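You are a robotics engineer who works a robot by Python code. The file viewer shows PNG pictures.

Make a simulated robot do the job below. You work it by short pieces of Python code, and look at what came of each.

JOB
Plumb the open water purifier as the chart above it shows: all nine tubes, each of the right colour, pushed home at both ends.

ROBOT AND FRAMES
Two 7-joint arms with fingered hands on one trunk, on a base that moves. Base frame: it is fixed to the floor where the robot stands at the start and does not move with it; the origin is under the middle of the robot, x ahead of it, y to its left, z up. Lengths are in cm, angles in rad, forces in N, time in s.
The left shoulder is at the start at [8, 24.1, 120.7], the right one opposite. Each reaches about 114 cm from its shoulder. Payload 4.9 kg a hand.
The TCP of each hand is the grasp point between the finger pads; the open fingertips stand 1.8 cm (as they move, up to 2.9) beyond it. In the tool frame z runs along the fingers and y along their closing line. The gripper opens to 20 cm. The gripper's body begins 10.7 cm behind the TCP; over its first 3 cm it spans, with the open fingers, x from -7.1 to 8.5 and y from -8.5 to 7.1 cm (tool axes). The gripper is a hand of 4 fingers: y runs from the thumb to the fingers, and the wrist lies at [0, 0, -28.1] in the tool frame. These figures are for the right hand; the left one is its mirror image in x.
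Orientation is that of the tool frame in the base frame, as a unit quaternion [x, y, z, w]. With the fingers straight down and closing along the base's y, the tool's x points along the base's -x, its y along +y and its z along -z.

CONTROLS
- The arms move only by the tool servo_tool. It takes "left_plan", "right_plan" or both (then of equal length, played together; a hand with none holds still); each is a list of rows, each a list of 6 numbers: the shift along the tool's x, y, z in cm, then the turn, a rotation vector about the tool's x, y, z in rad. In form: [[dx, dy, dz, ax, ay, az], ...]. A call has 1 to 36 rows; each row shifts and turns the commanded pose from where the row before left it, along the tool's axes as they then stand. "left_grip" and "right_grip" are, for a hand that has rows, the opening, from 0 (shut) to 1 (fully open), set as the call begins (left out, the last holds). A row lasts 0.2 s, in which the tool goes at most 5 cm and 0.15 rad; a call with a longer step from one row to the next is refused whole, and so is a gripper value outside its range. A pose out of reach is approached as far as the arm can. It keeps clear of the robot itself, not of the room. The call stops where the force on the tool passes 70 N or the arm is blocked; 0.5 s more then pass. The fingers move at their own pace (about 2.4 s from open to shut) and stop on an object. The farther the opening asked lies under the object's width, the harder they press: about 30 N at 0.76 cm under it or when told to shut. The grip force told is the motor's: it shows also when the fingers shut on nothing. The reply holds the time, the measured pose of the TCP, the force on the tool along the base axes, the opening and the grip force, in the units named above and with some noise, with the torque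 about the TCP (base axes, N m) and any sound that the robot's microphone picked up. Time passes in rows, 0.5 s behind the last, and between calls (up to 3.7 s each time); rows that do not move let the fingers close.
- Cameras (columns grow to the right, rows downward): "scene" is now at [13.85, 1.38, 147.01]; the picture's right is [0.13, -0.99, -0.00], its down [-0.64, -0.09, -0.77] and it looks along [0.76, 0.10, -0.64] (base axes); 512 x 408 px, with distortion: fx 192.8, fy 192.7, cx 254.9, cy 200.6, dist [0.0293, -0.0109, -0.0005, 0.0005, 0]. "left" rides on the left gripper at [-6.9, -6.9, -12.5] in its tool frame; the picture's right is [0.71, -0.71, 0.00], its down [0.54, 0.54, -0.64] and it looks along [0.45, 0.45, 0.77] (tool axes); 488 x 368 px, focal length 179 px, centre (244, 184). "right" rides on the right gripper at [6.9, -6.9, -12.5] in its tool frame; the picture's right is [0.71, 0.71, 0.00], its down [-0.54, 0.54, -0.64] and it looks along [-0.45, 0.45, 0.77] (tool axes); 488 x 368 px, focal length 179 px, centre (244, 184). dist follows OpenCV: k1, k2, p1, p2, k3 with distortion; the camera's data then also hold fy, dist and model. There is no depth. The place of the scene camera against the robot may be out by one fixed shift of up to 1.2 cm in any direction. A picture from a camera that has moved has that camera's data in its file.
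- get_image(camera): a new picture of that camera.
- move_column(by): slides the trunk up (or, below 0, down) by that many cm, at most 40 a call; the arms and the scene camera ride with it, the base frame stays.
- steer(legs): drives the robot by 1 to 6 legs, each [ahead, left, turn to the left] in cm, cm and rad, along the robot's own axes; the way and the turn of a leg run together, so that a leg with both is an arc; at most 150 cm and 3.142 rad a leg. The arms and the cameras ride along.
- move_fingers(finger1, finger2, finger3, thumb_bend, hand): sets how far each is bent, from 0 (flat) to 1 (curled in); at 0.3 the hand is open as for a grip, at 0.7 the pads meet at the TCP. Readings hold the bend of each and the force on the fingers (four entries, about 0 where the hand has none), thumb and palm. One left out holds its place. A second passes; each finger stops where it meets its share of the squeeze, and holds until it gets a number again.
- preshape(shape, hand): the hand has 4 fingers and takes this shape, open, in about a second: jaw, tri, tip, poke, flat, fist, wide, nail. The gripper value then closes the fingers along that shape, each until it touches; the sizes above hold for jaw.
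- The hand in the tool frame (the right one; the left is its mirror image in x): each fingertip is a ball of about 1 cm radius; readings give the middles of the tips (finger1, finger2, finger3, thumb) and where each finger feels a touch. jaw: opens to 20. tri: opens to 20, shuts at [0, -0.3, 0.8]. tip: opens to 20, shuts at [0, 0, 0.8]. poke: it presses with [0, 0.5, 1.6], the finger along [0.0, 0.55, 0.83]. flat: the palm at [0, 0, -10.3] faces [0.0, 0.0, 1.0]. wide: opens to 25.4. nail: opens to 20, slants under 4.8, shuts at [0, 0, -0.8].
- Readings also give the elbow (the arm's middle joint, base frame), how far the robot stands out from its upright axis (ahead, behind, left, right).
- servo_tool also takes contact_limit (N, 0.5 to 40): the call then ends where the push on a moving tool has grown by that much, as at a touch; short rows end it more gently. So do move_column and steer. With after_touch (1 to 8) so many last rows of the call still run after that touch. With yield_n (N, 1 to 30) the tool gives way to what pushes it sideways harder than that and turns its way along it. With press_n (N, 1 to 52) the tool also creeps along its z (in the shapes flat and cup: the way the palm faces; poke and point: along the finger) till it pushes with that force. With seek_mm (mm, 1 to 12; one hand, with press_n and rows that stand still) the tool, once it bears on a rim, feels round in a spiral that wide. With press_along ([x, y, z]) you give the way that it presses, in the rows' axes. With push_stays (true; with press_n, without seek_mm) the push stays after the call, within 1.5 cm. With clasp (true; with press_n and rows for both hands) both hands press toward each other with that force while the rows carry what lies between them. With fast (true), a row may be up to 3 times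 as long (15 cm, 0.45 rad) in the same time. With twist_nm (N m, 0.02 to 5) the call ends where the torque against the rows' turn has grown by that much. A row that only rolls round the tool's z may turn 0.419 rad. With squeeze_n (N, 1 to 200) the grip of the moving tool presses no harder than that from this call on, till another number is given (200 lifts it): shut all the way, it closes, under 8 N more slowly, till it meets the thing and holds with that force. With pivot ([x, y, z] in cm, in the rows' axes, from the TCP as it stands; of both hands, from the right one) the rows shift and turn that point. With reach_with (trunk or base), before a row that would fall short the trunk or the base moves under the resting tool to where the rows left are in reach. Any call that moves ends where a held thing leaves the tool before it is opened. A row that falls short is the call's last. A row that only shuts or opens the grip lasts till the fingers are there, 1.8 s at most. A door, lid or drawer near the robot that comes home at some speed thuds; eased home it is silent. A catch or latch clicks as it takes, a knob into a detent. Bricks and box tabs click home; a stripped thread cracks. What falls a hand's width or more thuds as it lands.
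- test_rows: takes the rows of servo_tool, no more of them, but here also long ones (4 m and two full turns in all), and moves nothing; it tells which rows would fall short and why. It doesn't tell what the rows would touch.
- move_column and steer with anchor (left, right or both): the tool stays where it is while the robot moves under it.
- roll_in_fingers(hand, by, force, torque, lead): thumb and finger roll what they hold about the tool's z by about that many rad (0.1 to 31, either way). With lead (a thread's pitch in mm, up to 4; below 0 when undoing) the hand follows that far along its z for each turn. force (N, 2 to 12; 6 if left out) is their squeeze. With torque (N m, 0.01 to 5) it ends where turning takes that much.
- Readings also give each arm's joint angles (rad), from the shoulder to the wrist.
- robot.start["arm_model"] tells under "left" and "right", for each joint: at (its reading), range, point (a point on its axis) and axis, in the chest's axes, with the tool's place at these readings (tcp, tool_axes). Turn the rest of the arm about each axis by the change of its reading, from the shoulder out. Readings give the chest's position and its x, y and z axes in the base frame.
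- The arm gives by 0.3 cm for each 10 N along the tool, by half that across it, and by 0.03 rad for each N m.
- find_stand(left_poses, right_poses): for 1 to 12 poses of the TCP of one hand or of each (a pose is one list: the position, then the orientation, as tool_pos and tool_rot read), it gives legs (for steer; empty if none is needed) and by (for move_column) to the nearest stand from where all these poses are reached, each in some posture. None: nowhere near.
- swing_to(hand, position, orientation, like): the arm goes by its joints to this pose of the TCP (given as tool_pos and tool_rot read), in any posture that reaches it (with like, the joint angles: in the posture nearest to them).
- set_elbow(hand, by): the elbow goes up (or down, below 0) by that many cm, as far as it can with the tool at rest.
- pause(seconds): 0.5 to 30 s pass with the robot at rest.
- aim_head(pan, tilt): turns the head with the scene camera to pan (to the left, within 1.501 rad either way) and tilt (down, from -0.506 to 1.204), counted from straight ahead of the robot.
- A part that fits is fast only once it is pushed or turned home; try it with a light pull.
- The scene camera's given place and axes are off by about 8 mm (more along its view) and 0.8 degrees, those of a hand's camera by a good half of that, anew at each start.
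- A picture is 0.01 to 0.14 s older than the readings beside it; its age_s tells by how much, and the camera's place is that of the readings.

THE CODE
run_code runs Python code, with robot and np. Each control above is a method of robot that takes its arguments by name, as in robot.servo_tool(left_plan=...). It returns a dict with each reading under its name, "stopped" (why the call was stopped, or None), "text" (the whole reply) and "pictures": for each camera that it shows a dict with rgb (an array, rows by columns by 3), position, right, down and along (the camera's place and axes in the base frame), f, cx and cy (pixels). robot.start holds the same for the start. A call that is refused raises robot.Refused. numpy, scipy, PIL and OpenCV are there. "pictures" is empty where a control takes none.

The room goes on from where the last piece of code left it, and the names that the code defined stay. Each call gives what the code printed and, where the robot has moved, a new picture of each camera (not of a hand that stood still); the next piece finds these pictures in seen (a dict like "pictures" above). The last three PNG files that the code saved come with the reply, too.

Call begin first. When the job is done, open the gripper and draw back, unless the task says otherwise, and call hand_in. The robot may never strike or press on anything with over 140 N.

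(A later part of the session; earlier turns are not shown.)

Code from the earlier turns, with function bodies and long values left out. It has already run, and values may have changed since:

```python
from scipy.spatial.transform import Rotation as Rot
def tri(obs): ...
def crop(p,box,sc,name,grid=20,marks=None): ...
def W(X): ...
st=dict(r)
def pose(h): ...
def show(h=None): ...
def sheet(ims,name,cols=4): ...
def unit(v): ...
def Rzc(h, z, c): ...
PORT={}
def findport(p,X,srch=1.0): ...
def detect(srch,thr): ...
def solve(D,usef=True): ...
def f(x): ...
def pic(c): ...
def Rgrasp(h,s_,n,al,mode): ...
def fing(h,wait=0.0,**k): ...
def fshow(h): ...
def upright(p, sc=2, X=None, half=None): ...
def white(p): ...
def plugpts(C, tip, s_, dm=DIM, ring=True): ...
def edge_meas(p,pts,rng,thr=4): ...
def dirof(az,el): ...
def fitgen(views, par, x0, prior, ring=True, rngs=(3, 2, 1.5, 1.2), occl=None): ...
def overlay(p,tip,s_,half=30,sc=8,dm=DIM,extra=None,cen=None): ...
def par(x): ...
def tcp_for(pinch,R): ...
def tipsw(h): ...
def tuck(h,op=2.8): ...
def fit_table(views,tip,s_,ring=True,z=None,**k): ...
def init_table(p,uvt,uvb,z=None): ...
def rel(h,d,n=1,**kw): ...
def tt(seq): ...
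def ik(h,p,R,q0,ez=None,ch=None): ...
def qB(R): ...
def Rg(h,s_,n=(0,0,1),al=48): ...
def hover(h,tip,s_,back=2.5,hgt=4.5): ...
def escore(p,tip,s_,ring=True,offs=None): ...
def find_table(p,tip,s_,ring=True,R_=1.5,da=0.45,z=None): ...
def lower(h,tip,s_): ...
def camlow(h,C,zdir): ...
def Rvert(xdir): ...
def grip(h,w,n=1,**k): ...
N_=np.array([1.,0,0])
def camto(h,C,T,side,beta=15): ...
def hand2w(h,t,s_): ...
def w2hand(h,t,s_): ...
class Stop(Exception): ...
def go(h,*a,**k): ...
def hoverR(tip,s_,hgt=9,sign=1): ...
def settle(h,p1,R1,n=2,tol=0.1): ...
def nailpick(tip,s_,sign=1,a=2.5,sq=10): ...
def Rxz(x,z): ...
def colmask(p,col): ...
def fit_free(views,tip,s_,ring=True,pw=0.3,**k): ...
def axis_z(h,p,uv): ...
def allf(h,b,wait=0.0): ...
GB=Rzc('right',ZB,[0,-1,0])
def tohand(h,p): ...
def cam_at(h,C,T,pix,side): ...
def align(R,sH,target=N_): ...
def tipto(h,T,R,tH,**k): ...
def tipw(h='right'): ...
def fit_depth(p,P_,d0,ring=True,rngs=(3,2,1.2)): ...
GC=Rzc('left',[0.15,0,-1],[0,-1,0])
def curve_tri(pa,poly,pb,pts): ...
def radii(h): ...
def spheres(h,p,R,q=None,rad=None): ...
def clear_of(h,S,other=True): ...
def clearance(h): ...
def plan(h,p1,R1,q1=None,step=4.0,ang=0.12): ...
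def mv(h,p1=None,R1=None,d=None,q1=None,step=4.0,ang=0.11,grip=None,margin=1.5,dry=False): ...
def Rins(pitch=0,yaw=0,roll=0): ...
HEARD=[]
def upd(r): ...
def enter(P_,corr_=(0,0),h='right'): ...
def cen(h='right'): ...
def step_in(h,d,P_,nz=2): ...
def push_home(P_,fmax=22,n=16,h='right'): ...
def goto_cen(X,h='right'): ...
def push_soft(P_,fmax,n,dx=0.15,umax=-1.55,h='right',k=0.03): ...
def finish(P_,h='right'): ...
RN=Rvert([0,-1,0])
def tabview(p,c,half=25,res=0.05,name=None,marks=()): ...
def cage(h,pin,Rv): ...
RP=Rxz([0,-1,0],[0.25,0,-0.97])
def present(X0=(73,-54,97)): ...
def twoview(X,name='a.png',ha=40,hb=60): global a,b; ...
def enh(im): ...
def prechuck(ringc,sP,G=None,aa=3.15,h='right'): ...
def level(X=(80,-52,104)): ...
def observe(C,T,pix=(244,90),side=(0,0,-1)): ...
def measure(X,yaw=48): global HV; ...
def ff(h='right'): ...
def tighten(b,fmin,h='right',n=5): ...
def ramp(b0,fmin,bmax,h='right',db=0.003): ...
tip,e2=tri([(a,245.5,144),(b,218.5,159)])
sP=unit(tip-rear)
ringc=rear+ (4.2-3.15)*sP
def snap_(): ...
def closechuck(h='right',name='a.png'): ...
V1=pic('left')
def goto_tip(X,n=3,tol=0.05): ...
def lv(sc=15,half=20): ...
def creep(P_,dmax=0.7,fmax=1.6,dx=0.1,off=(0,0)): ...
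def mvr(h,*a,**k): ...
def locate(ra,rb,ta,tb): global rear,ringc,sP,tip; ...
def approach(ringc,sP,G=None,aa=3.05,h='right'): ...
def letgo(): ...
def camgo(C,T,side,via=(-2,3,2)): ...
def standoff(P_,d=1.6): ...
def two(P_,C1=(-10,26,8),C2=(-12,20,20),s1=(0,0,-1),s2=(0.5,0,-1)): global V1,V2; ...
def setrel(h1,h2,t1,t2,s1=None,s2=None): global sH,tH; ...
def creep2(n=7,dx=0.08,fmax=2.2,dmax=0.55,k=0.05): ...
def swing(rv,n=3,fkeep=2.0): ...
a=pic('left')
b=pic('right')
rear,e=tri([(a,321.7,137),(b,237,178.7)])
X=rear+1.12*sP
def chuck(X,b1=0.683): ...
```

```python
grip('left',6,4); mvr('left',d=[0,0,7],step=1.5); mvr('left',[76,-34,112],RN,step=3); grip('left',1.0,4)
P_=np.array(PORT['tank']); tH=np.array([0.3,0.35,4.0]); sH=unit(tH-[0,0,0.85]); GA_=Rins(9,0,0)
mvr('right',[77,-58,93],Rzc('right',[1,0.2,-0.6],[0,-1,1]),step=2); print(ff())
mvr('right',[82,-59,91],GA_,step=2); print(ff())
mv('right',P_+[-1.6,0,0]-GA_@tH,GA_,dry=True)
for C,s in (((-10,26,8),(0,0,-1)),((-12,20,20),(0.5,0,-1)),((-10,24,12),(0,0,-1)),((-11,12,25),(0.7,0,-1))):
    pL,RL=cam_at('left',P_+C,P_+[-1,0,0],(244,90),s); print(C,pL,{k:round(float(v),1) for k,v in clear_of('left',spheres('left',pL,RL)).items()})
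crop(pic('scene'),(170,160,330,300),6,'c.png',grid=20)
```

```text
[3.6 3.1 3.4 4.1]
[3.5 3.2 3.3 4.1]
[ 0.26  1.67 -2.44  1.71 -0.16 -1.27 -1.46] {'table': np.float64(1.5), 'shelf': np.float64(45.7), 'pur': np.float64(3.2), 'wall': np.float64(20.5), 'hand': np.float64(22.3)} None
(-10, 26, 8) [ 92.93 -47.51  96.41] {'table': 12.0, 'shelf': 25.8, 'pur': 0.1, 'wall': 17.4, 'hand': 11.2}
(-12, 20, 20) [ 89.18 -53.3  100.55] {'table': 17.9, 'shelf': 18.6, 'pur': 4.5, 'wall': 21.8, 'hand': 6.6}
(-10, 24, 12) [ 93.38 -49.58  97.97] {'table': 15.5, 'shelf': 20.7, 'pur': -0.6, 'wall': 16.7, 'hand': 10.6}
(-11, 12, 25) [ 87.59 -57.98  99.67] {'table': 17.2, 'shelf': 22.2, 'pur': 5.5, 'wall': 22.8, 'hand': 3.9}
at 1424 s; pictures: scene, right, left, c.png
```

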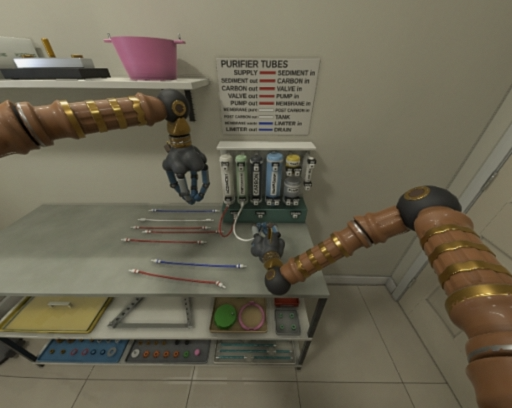

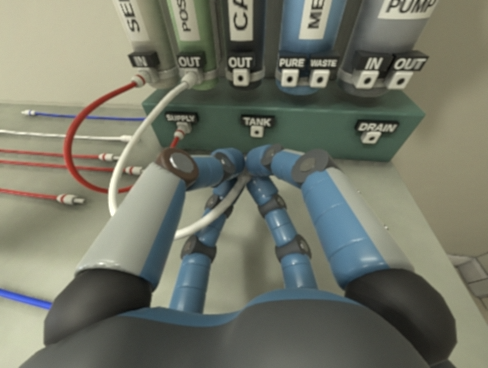

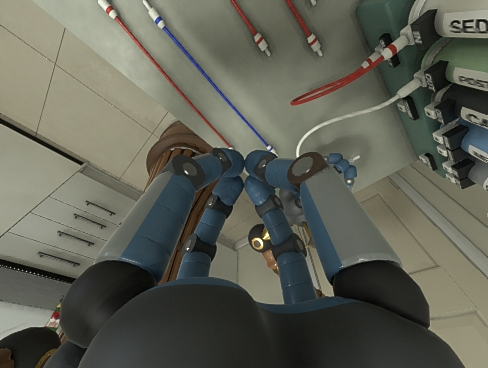

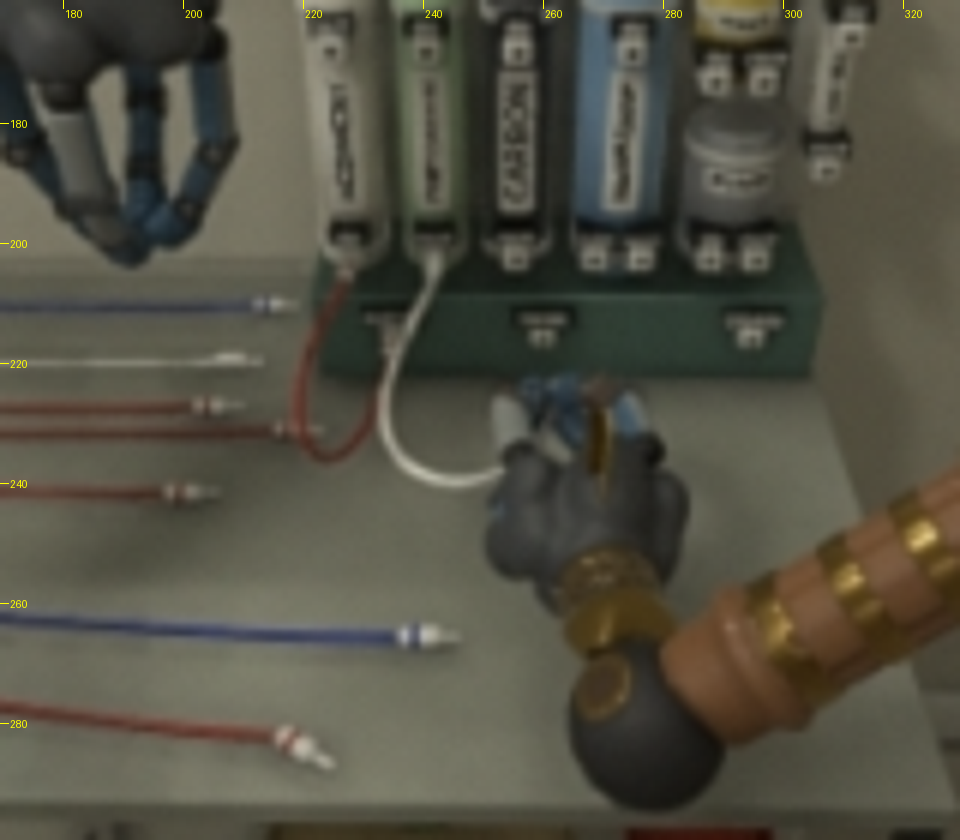

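```python
standoff(P_)
two(P_,C1=(-14,33,9),C2=(-11,13,25),s1=(0.3,0,-1),s2=(0.7,0,-1))
```

```text
[-1.71  0.05 -0.02] [3.3 3.2 3.5 4.1]
Traceback (most recent call last):
  File "code167", line 3, in <module>
    two(P_,C1=(-14,33,9),C2=(-11,13,25),s1=(0.3,0,-1),s2=(0.7,0,-1))
    ~~~^^^^^^^^^^^^^^^^^^^^^^^^^^^^^^^^^^^^^^^^^^^^^^^^^^^^^^^^^^^^^
  File "code147", line 16, in two
    V1=camgo(P_+C1,P_+[-1,0,0],s1); V2=camgo(P_+C2,P_+[-1,0,0],s2)
                                       ~~~~~^^^^^^^^^^^^^^^^^^^^^^
  File "code147", line 9, in camgo
    mv('left',pL,RL,step=2); upd(robot.pause(seconds=0.5)); return pic('left')
    ~~^^^^^^^^^^^^^^^^^^^^^
  File "code86", line 54, in mv
    if bad or short: raise Stop(f'{h} plan refused: {bad} {short} q={q}')
                     ^^^^^^^^^^^^^^^^^^^^^^^^^^^^^^^^^^^^^^^^^^^^^^^^^^^^
Stop: left plan refused: {'hand': np.float64(1.1)} None q=[ 0.45  1.84 -1.79  1.62 -1.68  0.91  1.53]
at 1442 s; pictures: scene, right, left
```

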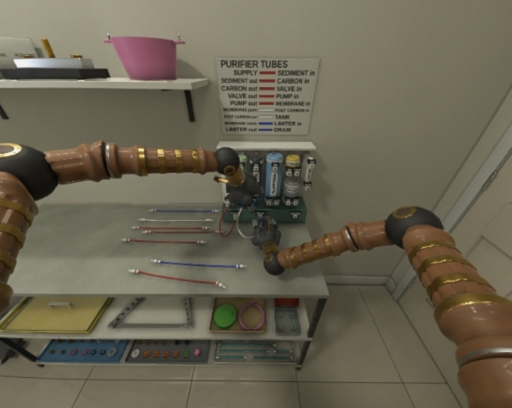

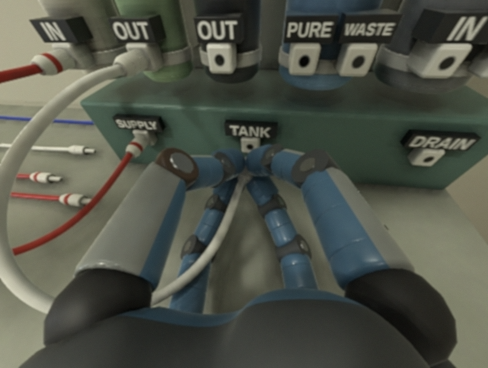

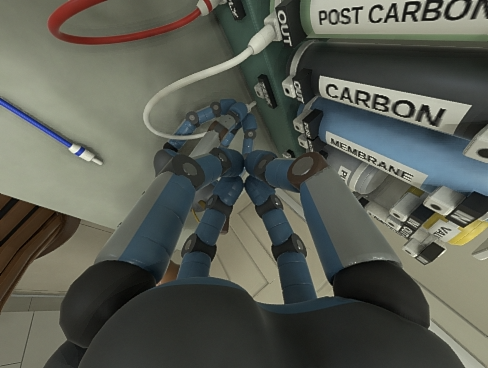

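```python
V2=camgo(P_+[-11,17,25],P_+[-1,0,0],(0.6,0,-1),via=None)
def show2(): sheet([overlay(p,*hand2w('right',tH,sH),extra=[P_],cen=P_+[-1.3,0,0],half=18,sc=20) for p in (V1,V2)],'a.png',2); fshow('right')
show2()
```

```text
[0.69, 0.69, 0.68, 0.67] [[1.52, -0.11, 0.72], [0.02, 1.37, 0.76], [-1.5, -0.01, 0.77], [-0.02, -1.58, 0.74]] [3.3, 3.2, 3.4, 0.1, 4.2, 0.0] 0.56 {'right_touch': [[0.62, -0.11, 0.86], [-0.05, 0.78, 0.85], [-0.7, 0.01, 0.78], [0.09, -0.74, 0.66]]}
at 1443 s; pictures: scene, left, a.png
```

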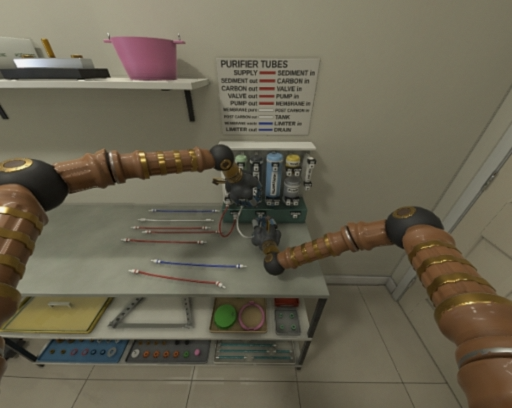

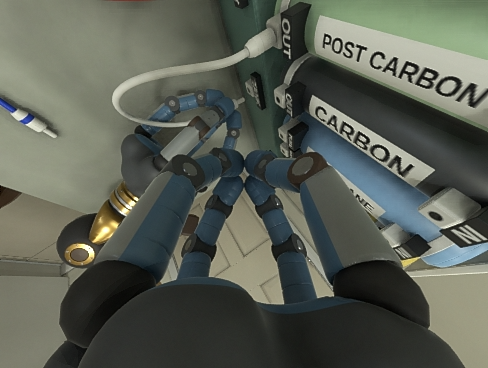

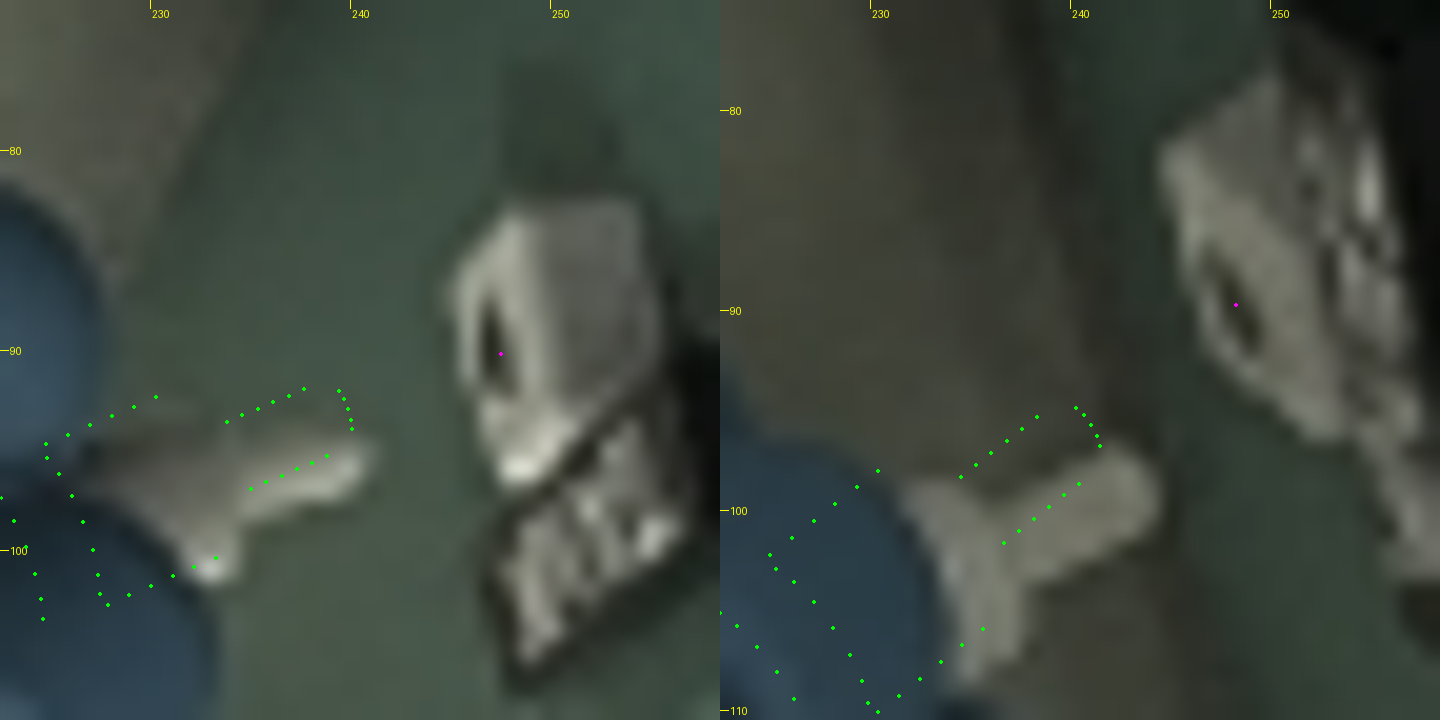

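```python
setrel((247.2,90.1),(248.1,89.6),(240.2,95.7),(242.9,98.9),(233.3,97.6),(235.3,102.6))
```

```text
hole [-0.04  0.02 -0.02] [array([ 0.1, -0. ]), array([-0.1,  0.1])] tip-hole [-1.44 -0.54  0.52] [array([-0.1,  0. ]), array([ 0.1, -0.1])] model [-1.61 -0.13  0.15]
dir [ 0.98 -0.17 -0.07] [array([-0.,  0.]), array([ 0., -0.])]
[0.88 0.37 4.05] [0.26 0.11 0.96] [ 0.99 -0.12 -0.03]
at 1443 s; pictures: none, as the robot has not moved
```

```python
p,R=pose('right'); Rn_=Rot.from_rotvec(np.radians([0,0,8])).as_matrix()@R
mv('right',P_+[-1.2,0,0]-Rn_@tH,Rn_,step=0.5,ang=0.04,margin=0.3)
goto_tip(P_+[-0.5,0,0],n=2); upd(robot.pause(seconds=0.5)); print(tipw()-P_,ff()); i0=lv()
sheet([i0,snap_()],'a.png',2)
```

```text
tip [-0.38  0.06 -0.02]
[-0.38  0.06 -0.02] [3.3 3.3 3.5 4.3]
at 1446 s; pictures: scene, right, a.png
```

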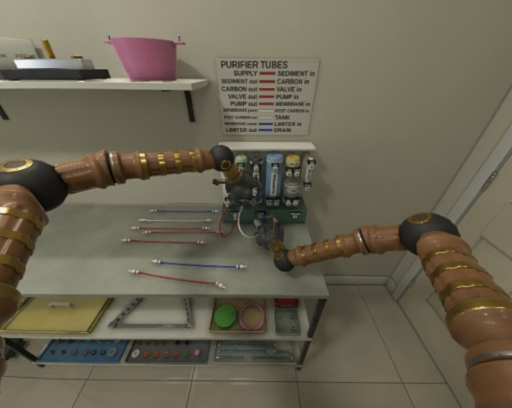

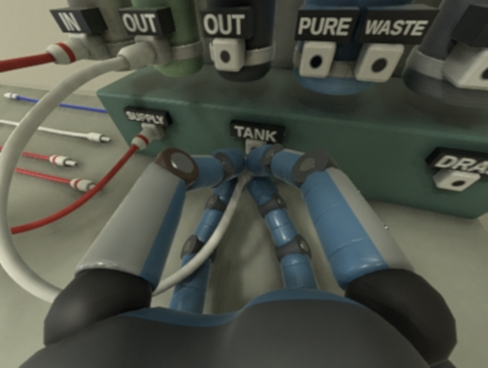

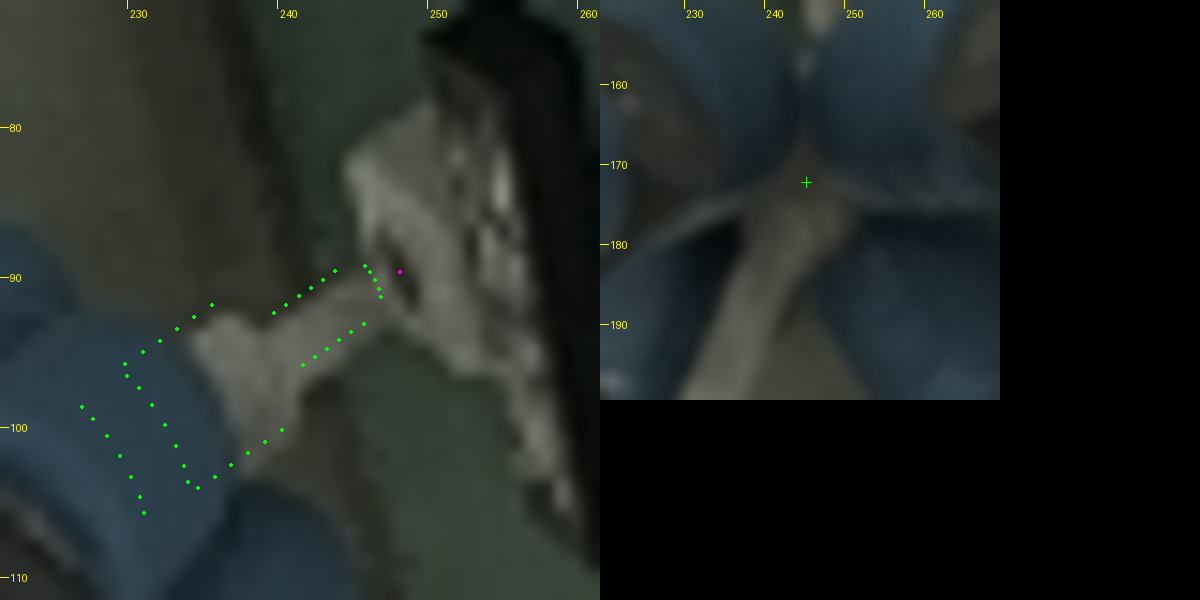

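```python
rel('right',[0.1,0.04,-0.02],1)
d,F=creep2(8,dx=0.09,fmax=1.8,dmax=0.5); i0=lv()
sheet([i0,snap_()],'a.png',2)
```

```text
[-0.37 -0.1   0.03] [ 0.18 -0.15 -0.41] [3.2 3.2 3.5 4.3]
[-0.3  -0.03  0.13] [ 0.29 -0.12 -0.15] [3.3 3.3 3.4 4.2]
[-0.29 -0.03  0.13] [-0.05 -0.07  0.07] [3.4 3.2 3.4 4.2]
[-0.16  0.02  0.09] [-0.02 -0.33  0.04] [3.3 3.2 3.3 4.2]
[0.14 0.01 0.1 ] [ 0.35 -0.08 -0.2 ] [3.3 3.2 3.4 4.2]
[0.06 0.09 0.1 ] [ 0.19  0.57 -0.48] [3.1 3.2 3.5 4.2]
[ 0.24  0.07 -0.02] [-0.42 -0.53 -0.38] [3.2 3.3 3.5 4.3]
[ 0.22 -0.12 -0.  ] [-1.75  0.35 -0.37] [3.  3.2 3.9 4.7]
at 1454 s; pictures: scene, right, a.png
```

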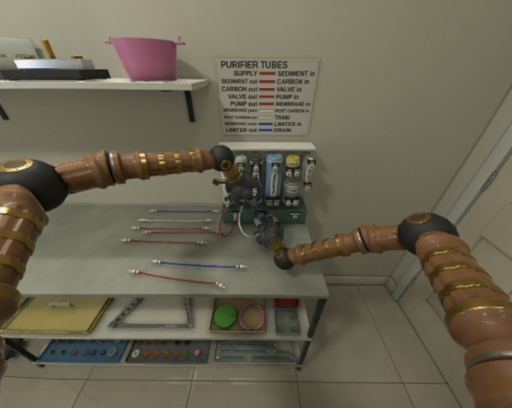

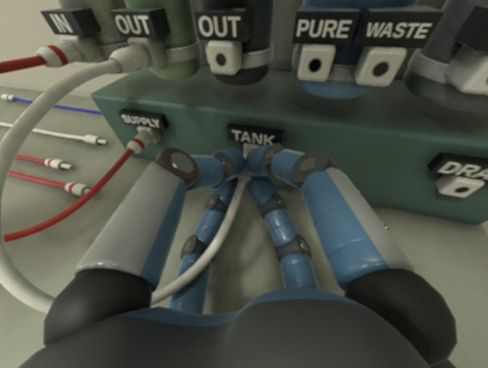

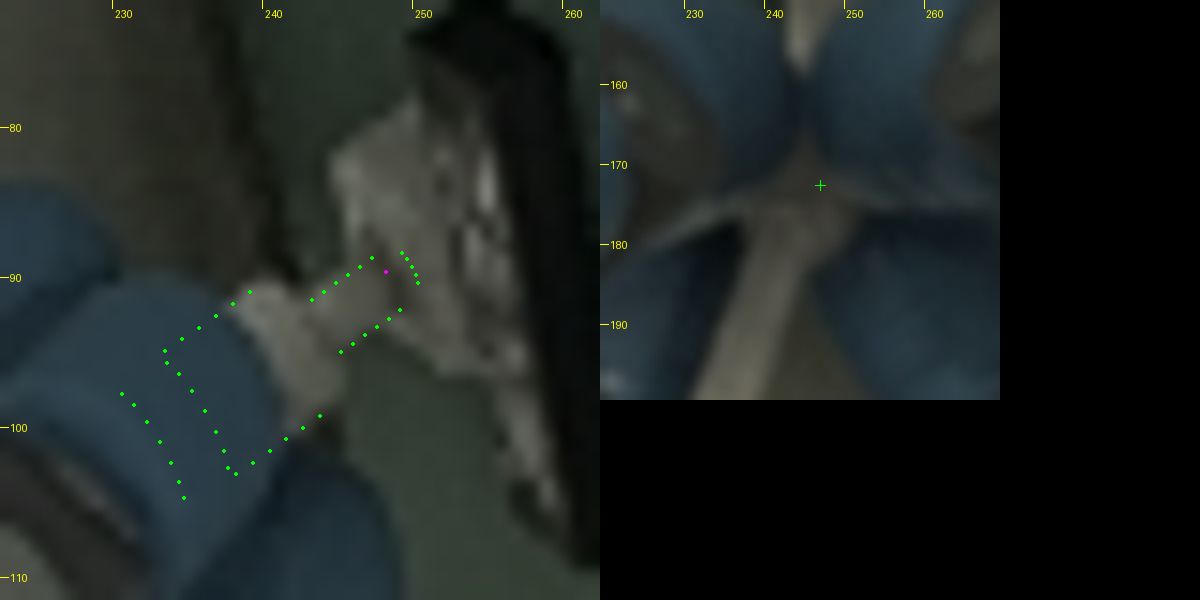

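```python
HEARD.clear()
d,F=creep2(7,dx=0.09,fmax=3.8,dmax=0.75); i0=lv()
if d[0]<0.7:
    allf('right',0.692,0.5); print(ff(),radii('right'),tipw()-P_)
    d,F=creep2(4,dx=0.1,fmax=6,dmax=0.8)
sheet([i0,lv(),snap_()],'a.png',3)
```

```text
[ 0.25 -0.12 -0.  ] [-2.06 -0.15 -0.05] [3.3 3.4 3.9 4.8]
[0.5  0.02 0.05] [-3.56  0.1   0.12] [3.3 3.6 4.  5. ]
[ 0.49 -0.11 -0.01] [-5.03 -0.1  -0.21] [3.8 3.8 4.1 5.3]
[1.8 2.8 3.1 1.8] [1.56 1.74 1.53 1.33] [ 0.72  0.16 -0.09]
[0.73 0.11 0.02] [-1.5   1.57  0.25] [3.8 6.  5.9 6. ]
[ 0.73  0.08 -0.02] [-4.19 -0.3   0.  ] [1.5 6.1 3.3 4.6]
[ 0.87  0.04 -0.15] [-4.7  -0.72 -0.23] [6.5 9.6 8.7 7.3]
at 1462 s; pictures: scene, right, a.png
```

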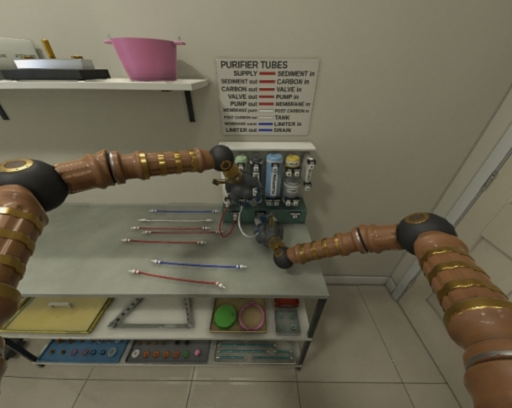

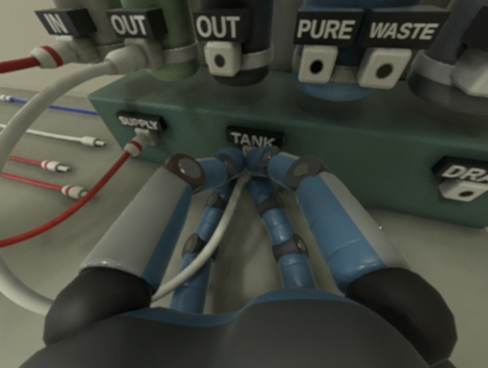

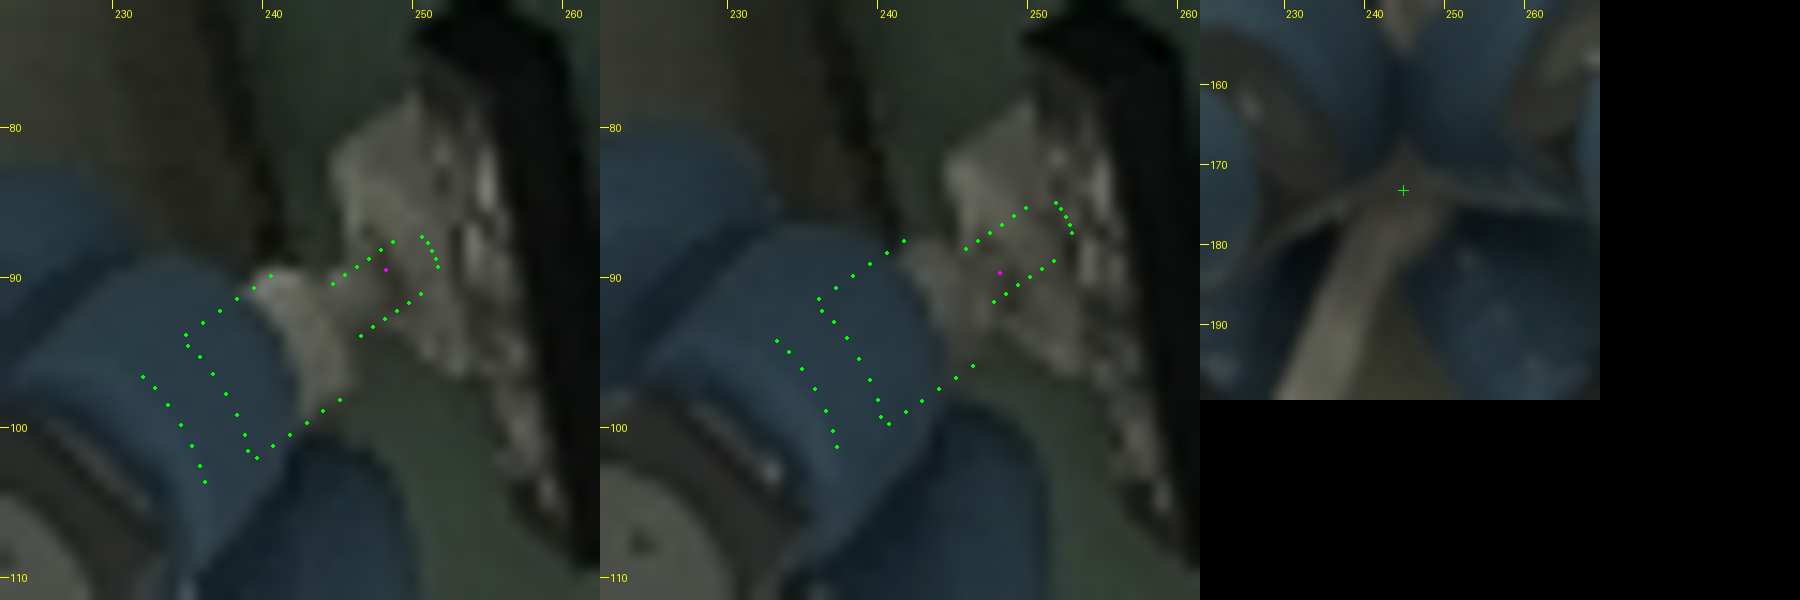

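```python
def home(P_,depth=0.8,dyaw=0):
    allf('right',0.672,0.5)
    X=P_+[-(4.05-depth),0,0.03]
    if dyaw:
        p,R=pose('right'); Rn=Rot.from_rotvec(np.radians([0,0,dyaw])).as_matrix()@R; go('right',X-Rn@np.array([0,0,0.85]),Rn,step=0.4)
    goto_cen(X); upd(robot.pause(seconds=0.5)); ims=[snap_(),lv(sc=10)]
    HEARD.clear()
    allf('right',0.71,0.8); print(ff(),radii('right'),W(st['right_mean force']),HEARD); ims.append(snap_())
    F=push_soft(P_,20,12,dx=0.15,umax=-2.1); ims.append(lv(sc=10)); print(HEARD)
    sheet(ims,'a.png',4)
    if HEARD:
        ok=finish(P_); print('held',ok); return ok
    return False
ok=home(P_,0.8,-6)
if ok:
    rel('right',[-3.5,0,0.3],4); upd(robot.pause(seconds=0.5))
    overlay(pic('left'),P_+[1.4,0,0],N_,extra=[P_],cen=P_+[-1.3,0,0],half=22,sc=15).save('b.png')
```

```text
STOPPED: stopped in row 3 (right hand): the held thing left the tool; the commanded pose is now the measured one
go: off by [ 0.64 -0.07  0.13] 0.069
Traceback (most recent call last):
  File "code173", line 15, in <module>
    ok=home(P_,0.8,-6)
  File "code173", line 6, in home
    p,R=pose('right'); Rn=Rot.from_rotvec(np.radians([0,0,dyaw])).as_matrix()@R; go('right',X-Rn@np.array([0,0,0.85]),Rn,step=0.4)
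                                                                                 ~~^^^^^^^^^^^^^^^^^^^^^^^^^^^^^^^^^^^^^^^^^^^^^^^
  File "code48", line 6, in go
    if r['stopped'] and 'contact_limit' not in k: raise Stop(r['stopped'])
                                                  ^^^^^^^^^^^^^^^^^^^^^^^^
Stop: stopped in row 3 (right hand): the held thing left the tool; the commanded pose is now the measured one
at 1465 s; pictures: scene, right
```

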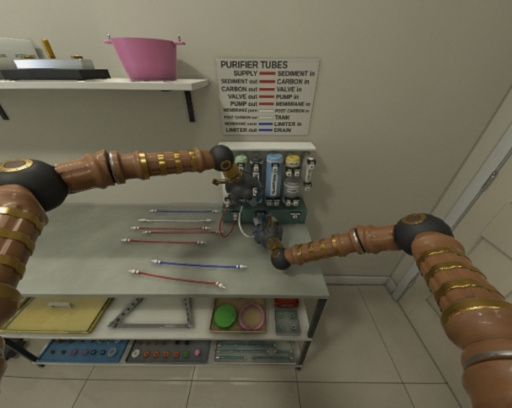

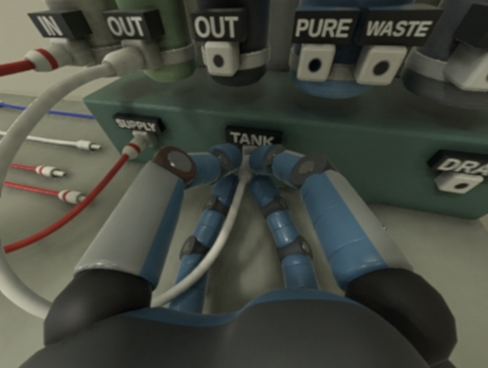

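```python
def gor(*a,**k):
    for i in range(3):
        try: return go(*a,**k)
        except Stop as e:
            if 'held thing' not in str(e): raise
def home(P_,depth=0.8,dyaw=0,loosen=True):
    if loosen: allf('right',0.672,0.5)
    X=P_+[-(4.05-depth),0,0.03]
    if dyaw:
        p,R=pose('right'); Rn=Rot.from_rotvec(np.radians([0,0,dyaw])).as_matrix()@R; gor('right',X-Rn@np.array([0,0,0.85]),Rn,step=0.4)
    goto_cen(X); goto_cen(X); upd(robot.pause(seconds=0.5)); ims=[snap_(),lv(sc=10)]
    HEARD.clear()
    allf('right',0.71,0.8); print(ff(),radii('right'),W(st['right_mean force']),HEARD); ims.append(snap_())
    F=push_soft(P_,20,12,dx=0.15,umax=-2.1); ims.append(lv(sc=10)); print(HEARD)
    sheet(ims,'a.png',4)
    if HEARD:
        ok=finish(P_); print('held',ok)
        if ok:
            rel('right',[-1.5,0,0.1],3); rel('right',[-2,0,0.2],3); upd(robot.pause(seconds=0.5))
            overlay(pic('left'),P_+[1.4,0,0],N_,extra=[P_],cen=P_+[-1.3,0,0],half=22,sc=12).save('b.png')
        return ok
    return False
ok=home(P_,0.8,-4,loosen=False)
```

```text
[12.6 11.   8.8 10.8] [1.04 1.36 1.34 0.94] [-4.23 -0.38  1.87] []
[-3.39 -0.03 -0.07] [-6.43 -1.29  1.83] [13.0, 11.7, 9.3, 11.0]
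[-3.34 -0.04  0.14] [-10.82  -0.58   1.95] [12.4, 7.5, 7.8, 8.4]
[-3.51 -0.01  0.1 ] [-13.15  -0.84   2.56] [13.1, 11.8, 6.8, 12.9]
[-3.11 -0.02  0.29] [-11.89  -0.01   1.87] [11.8, 11.5, 6.9, 12.0]
heard snap
[-2.98  0.04  0.27] [-9.58  0.1   0.84] [11.3, 11.5, 6.8, 11.5]
['snap']
[-2.96  0.05  0.25] [-11.61  -0.55   2.24] [12.1, 11.6, 7.0, 12.4]
[-2.96  0.06  0.25] [-13.74  -0.48   2.77] [12.7, 11.9, 7.2, 13.0]
[-2.96  0.06  0.25] [-10.19  -0.09   1.94] [11.7, 11.3, 6.8, 12.1]
[-2.99  0.04  0.27] [-3.45  0.38  1.57] [9.8, 9.8, 5.7, 10.6]
[-3.   -0.08  0.42] [-0.18  1.31 -0.37] [7.6, 8.5, 5.6, 9.3]
[-3.03 -0.11  0.43] [ 4.23  2.37 -0.09] [6.6, 7.6, 5.0, 8.3]
pull 4.231704153605918 moved -0.07362355404002585
held True
at 1483 s; pictures: scene, right, a.png, b.png
```

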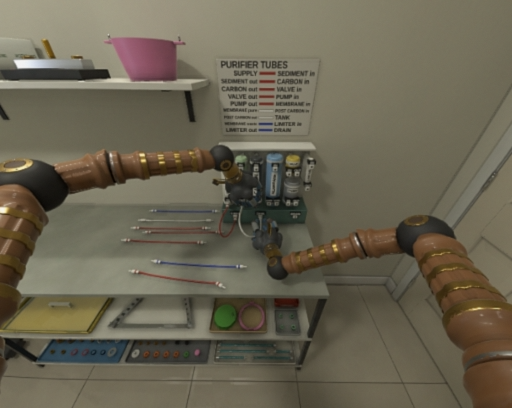

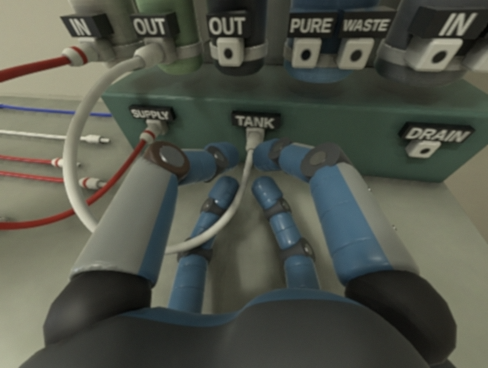

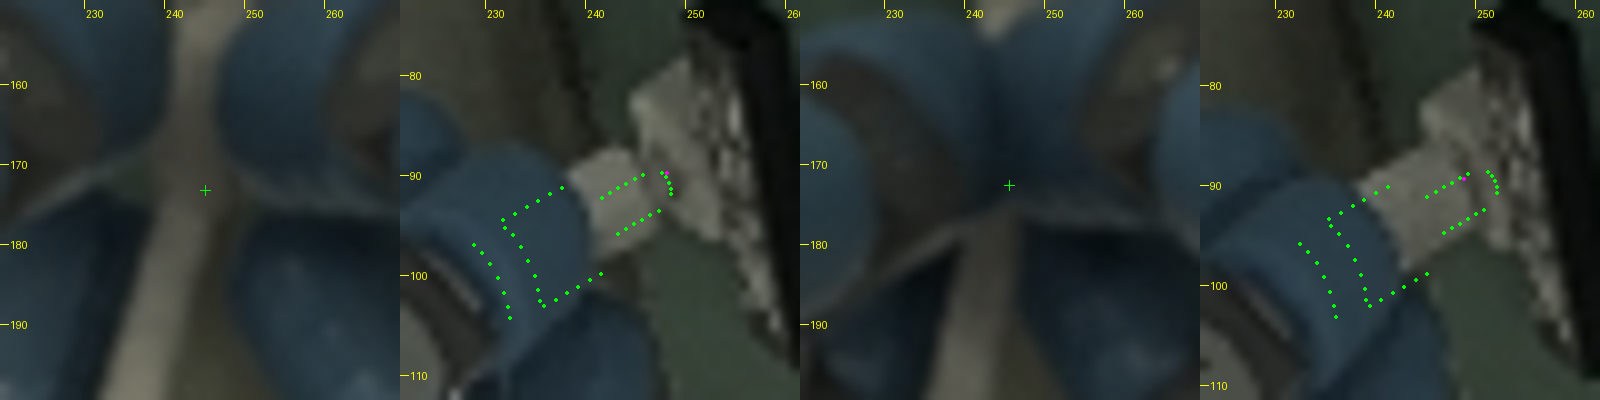

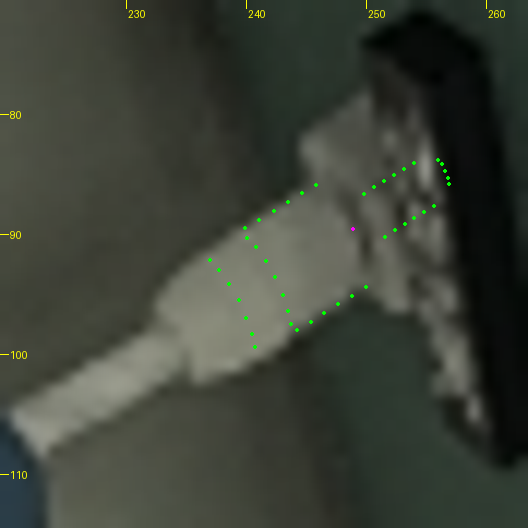

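```python
mvr('left',d=[-5,6,8],step=2)
grip('right',5,2); mvr('right',d=[-5,-1,1],step=1.2,margin=0.3); mvr('right',d=[-8,-4,3],step=1.5,margin=0.3)
mvr('right',[66,-72,102],GB,step=3)
mvr('left',[70,-14,102],RN)
upd(robot.preshape(shape='nail',hand='left')); grip('left',2.2,3)
tabview(pic('left'),[72,-22],name='a.png')
crop(pic('scene'),(110,160,330,300),4.5,'c.png',grid=20)
```

```text
at 1502 s; pictures: scene, right, left, a.png, c.png
```

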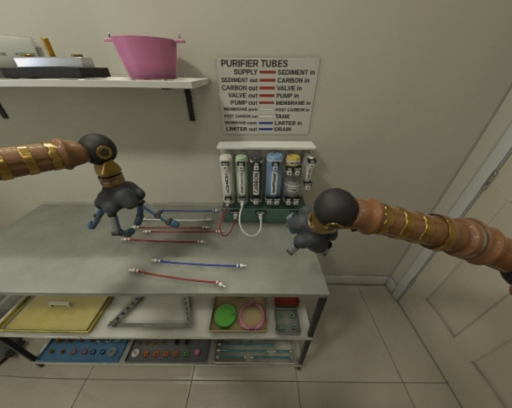

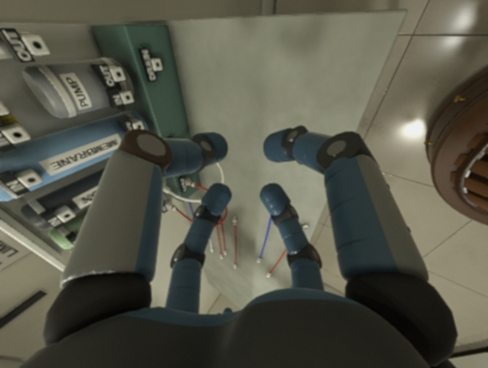

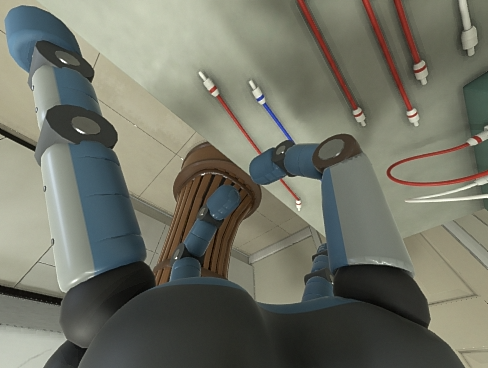

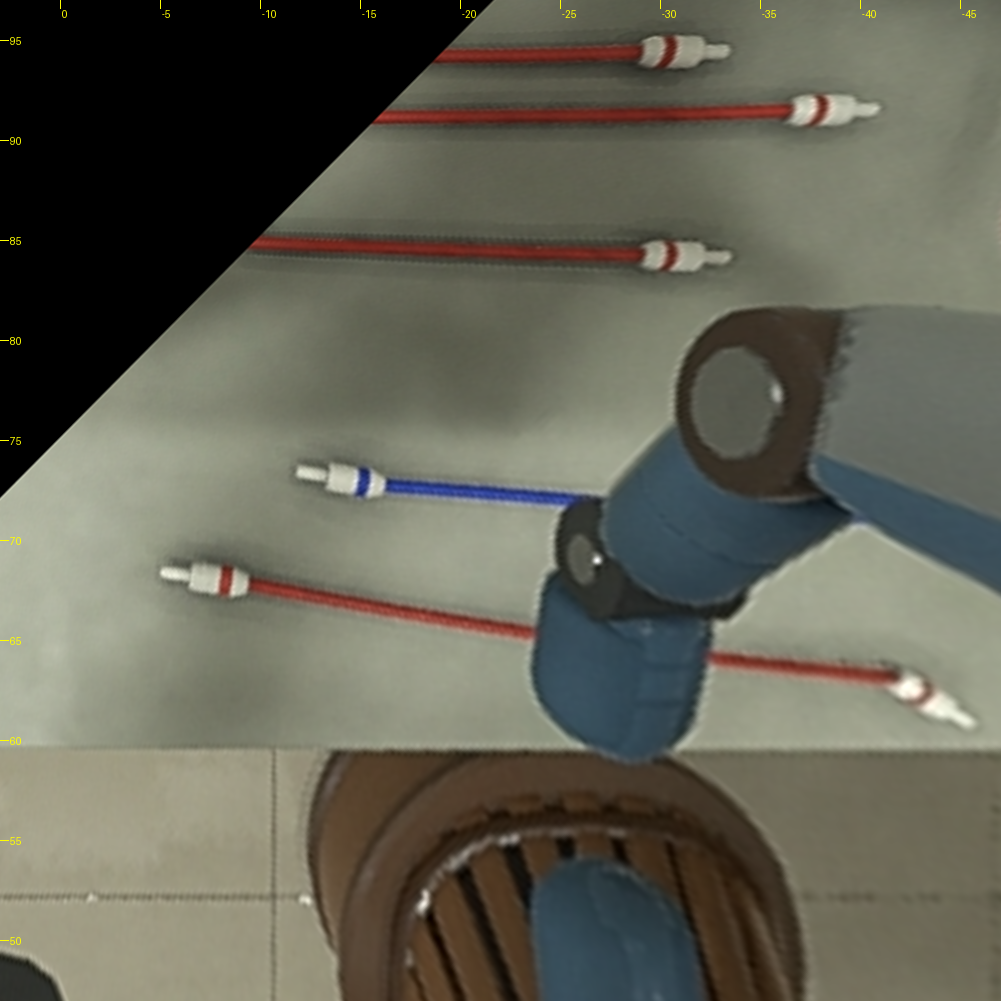

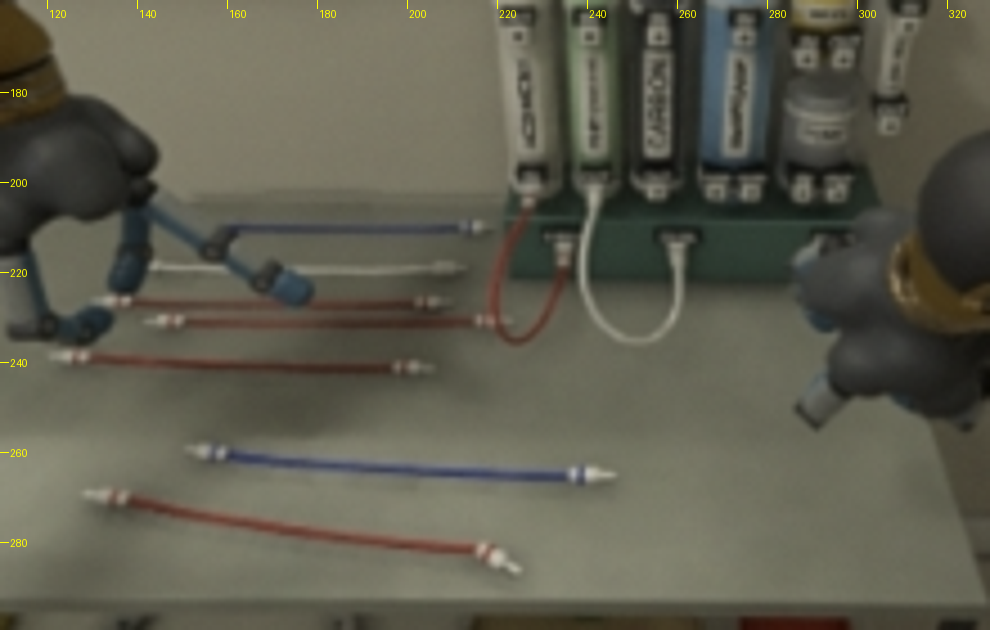

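```python
def present(X0=(73,-50.5,99)):
    p=pose('left')[0]
    mvr('left',[min(p[0],76),(p[1]-42)/2,108],RN,step=2); mvr('left',[73,-42,123],RP,step=2)
    mvr('right',[60,-58,98],GB,grip=12); upd(robot.pause(seconds=2)); mvr('right',np.array(X0)+[-7,-1.5,0],GB); upd(robot.pause(seconds=1.5))
Rv=Rot.from_rotvec([0,0,np.radians(-5)]).as_matrix()@RN
cage('left',[66.75,-15],Rv)
crop(pic('left'),(120,60,370,260),2,'b.png',grid=40)
mvr('left',[68,-22,98],RN,step=2)
present()
twoview([72.8,-50,97.5],ha=25,hb=35)
```

```text
[ 66.6  -15.01  80.04]
[0.0, 0.71, 0.0, 0.6] [[-14.44, 0.01, -1.11], [0.01, 2.15, -0.79], [14.52, -0.01, -1.19], [-0.01, -2.03, -0.76]] [0.1, 1.3, 0.0, 0.0, 3.1, 0.0] 2.23 {'left_touch': [None, [-0.03, 2.03, 0.08], None, [-0.01, -2.07, 0.11]]}
[ 66.68 -14.98  80.42]
[0.11, 0.75, 0.0, 0.65] [[-13.69, -0.06, -0.46], [-0.02, 1.04, -0.84], [14.08, -0.03, -0.85], [-0.03, -0.84, -0.75]] [2.6, 0.0, 0.0, 0.0, 0.0, 0.0] 0.0 {'left_touch': [[-13.72, -0.03, 0.3], None, None, None]}
[0.16, 0.75, 0.17, 0.65] [[-12.93, 0.02, -0.01], [-0.02, 1.04, -0.84], [12.83, -0.22, 0.13], [-0.03, -0.84, -0.75]] [0.1, 0.0, 0.0, 0.1, 0.0, 0.1] 0.0 {}
at 1526 s; pictures: scene, right, left, b.png, a.png
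```

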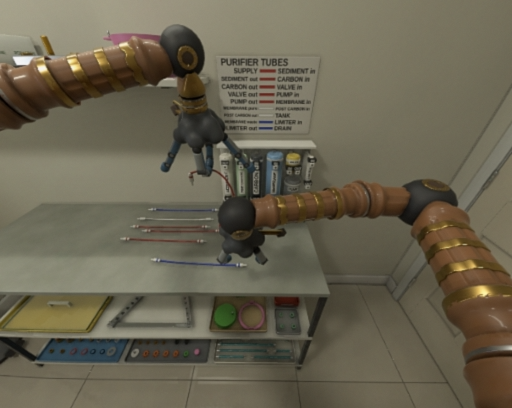

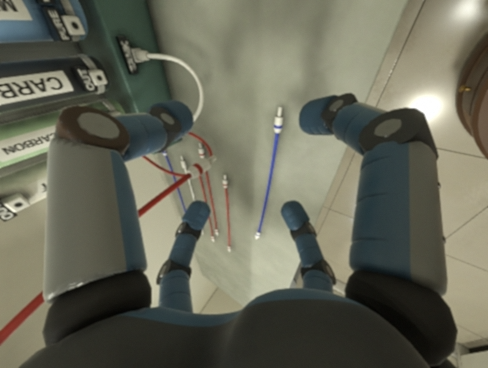

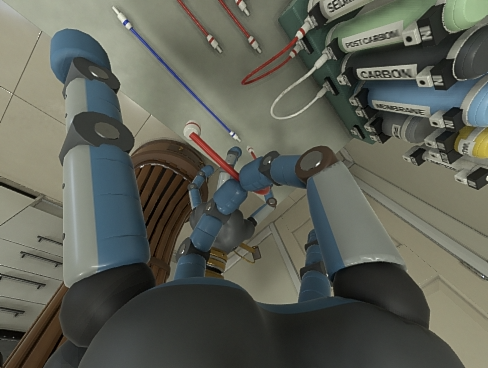

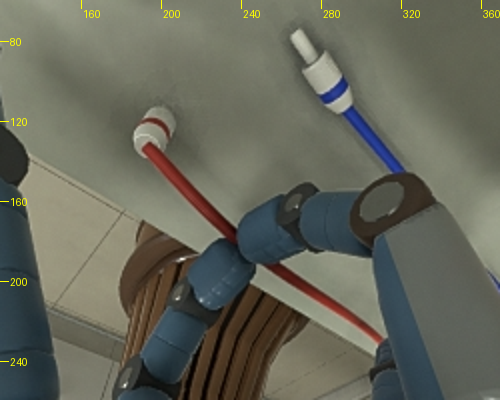

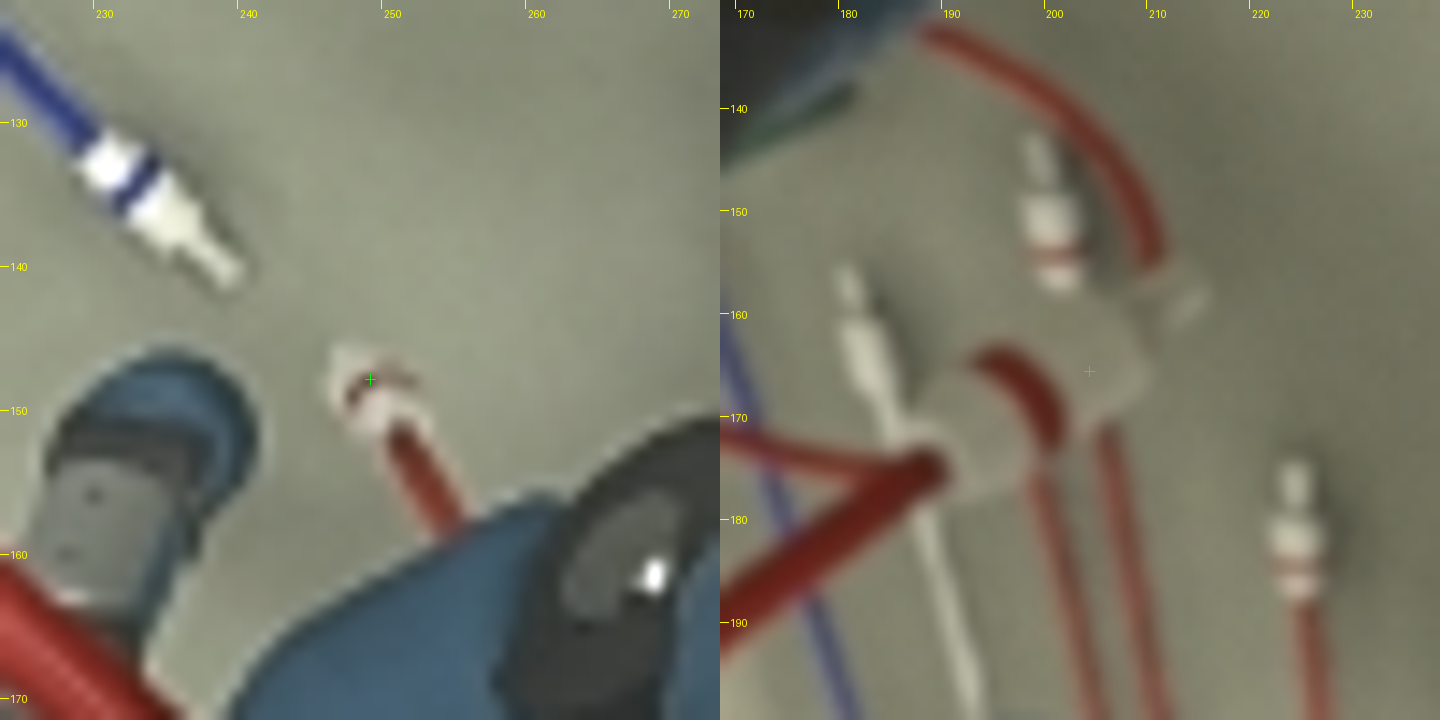

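```python
locate((251.3,151.7),(188.7,175.3),(247.3,146.3),(215,157.5))
if sP[2]<-0.9 and abs(np.linalg.norm(rear-tip)-4.1)<0.5: approach(ringc,sP,aa=3.1)
```

```text
[ 72.78 -50.1   99.93] [array([ 0.3, -0. ]), array([0.6, 0.5])] [ 72.63 -50.14  95.67] [array([ 0.3, -0. ]), array([0.4, 0.4])] 4.262899835085965
[-0.03 -0.01 -1.  ] [ 72.74 -50.11  98.88]
[ 72.88 -50.06  98.78]
at 1532 s; pictures: scene, right, b.png, a.png
```

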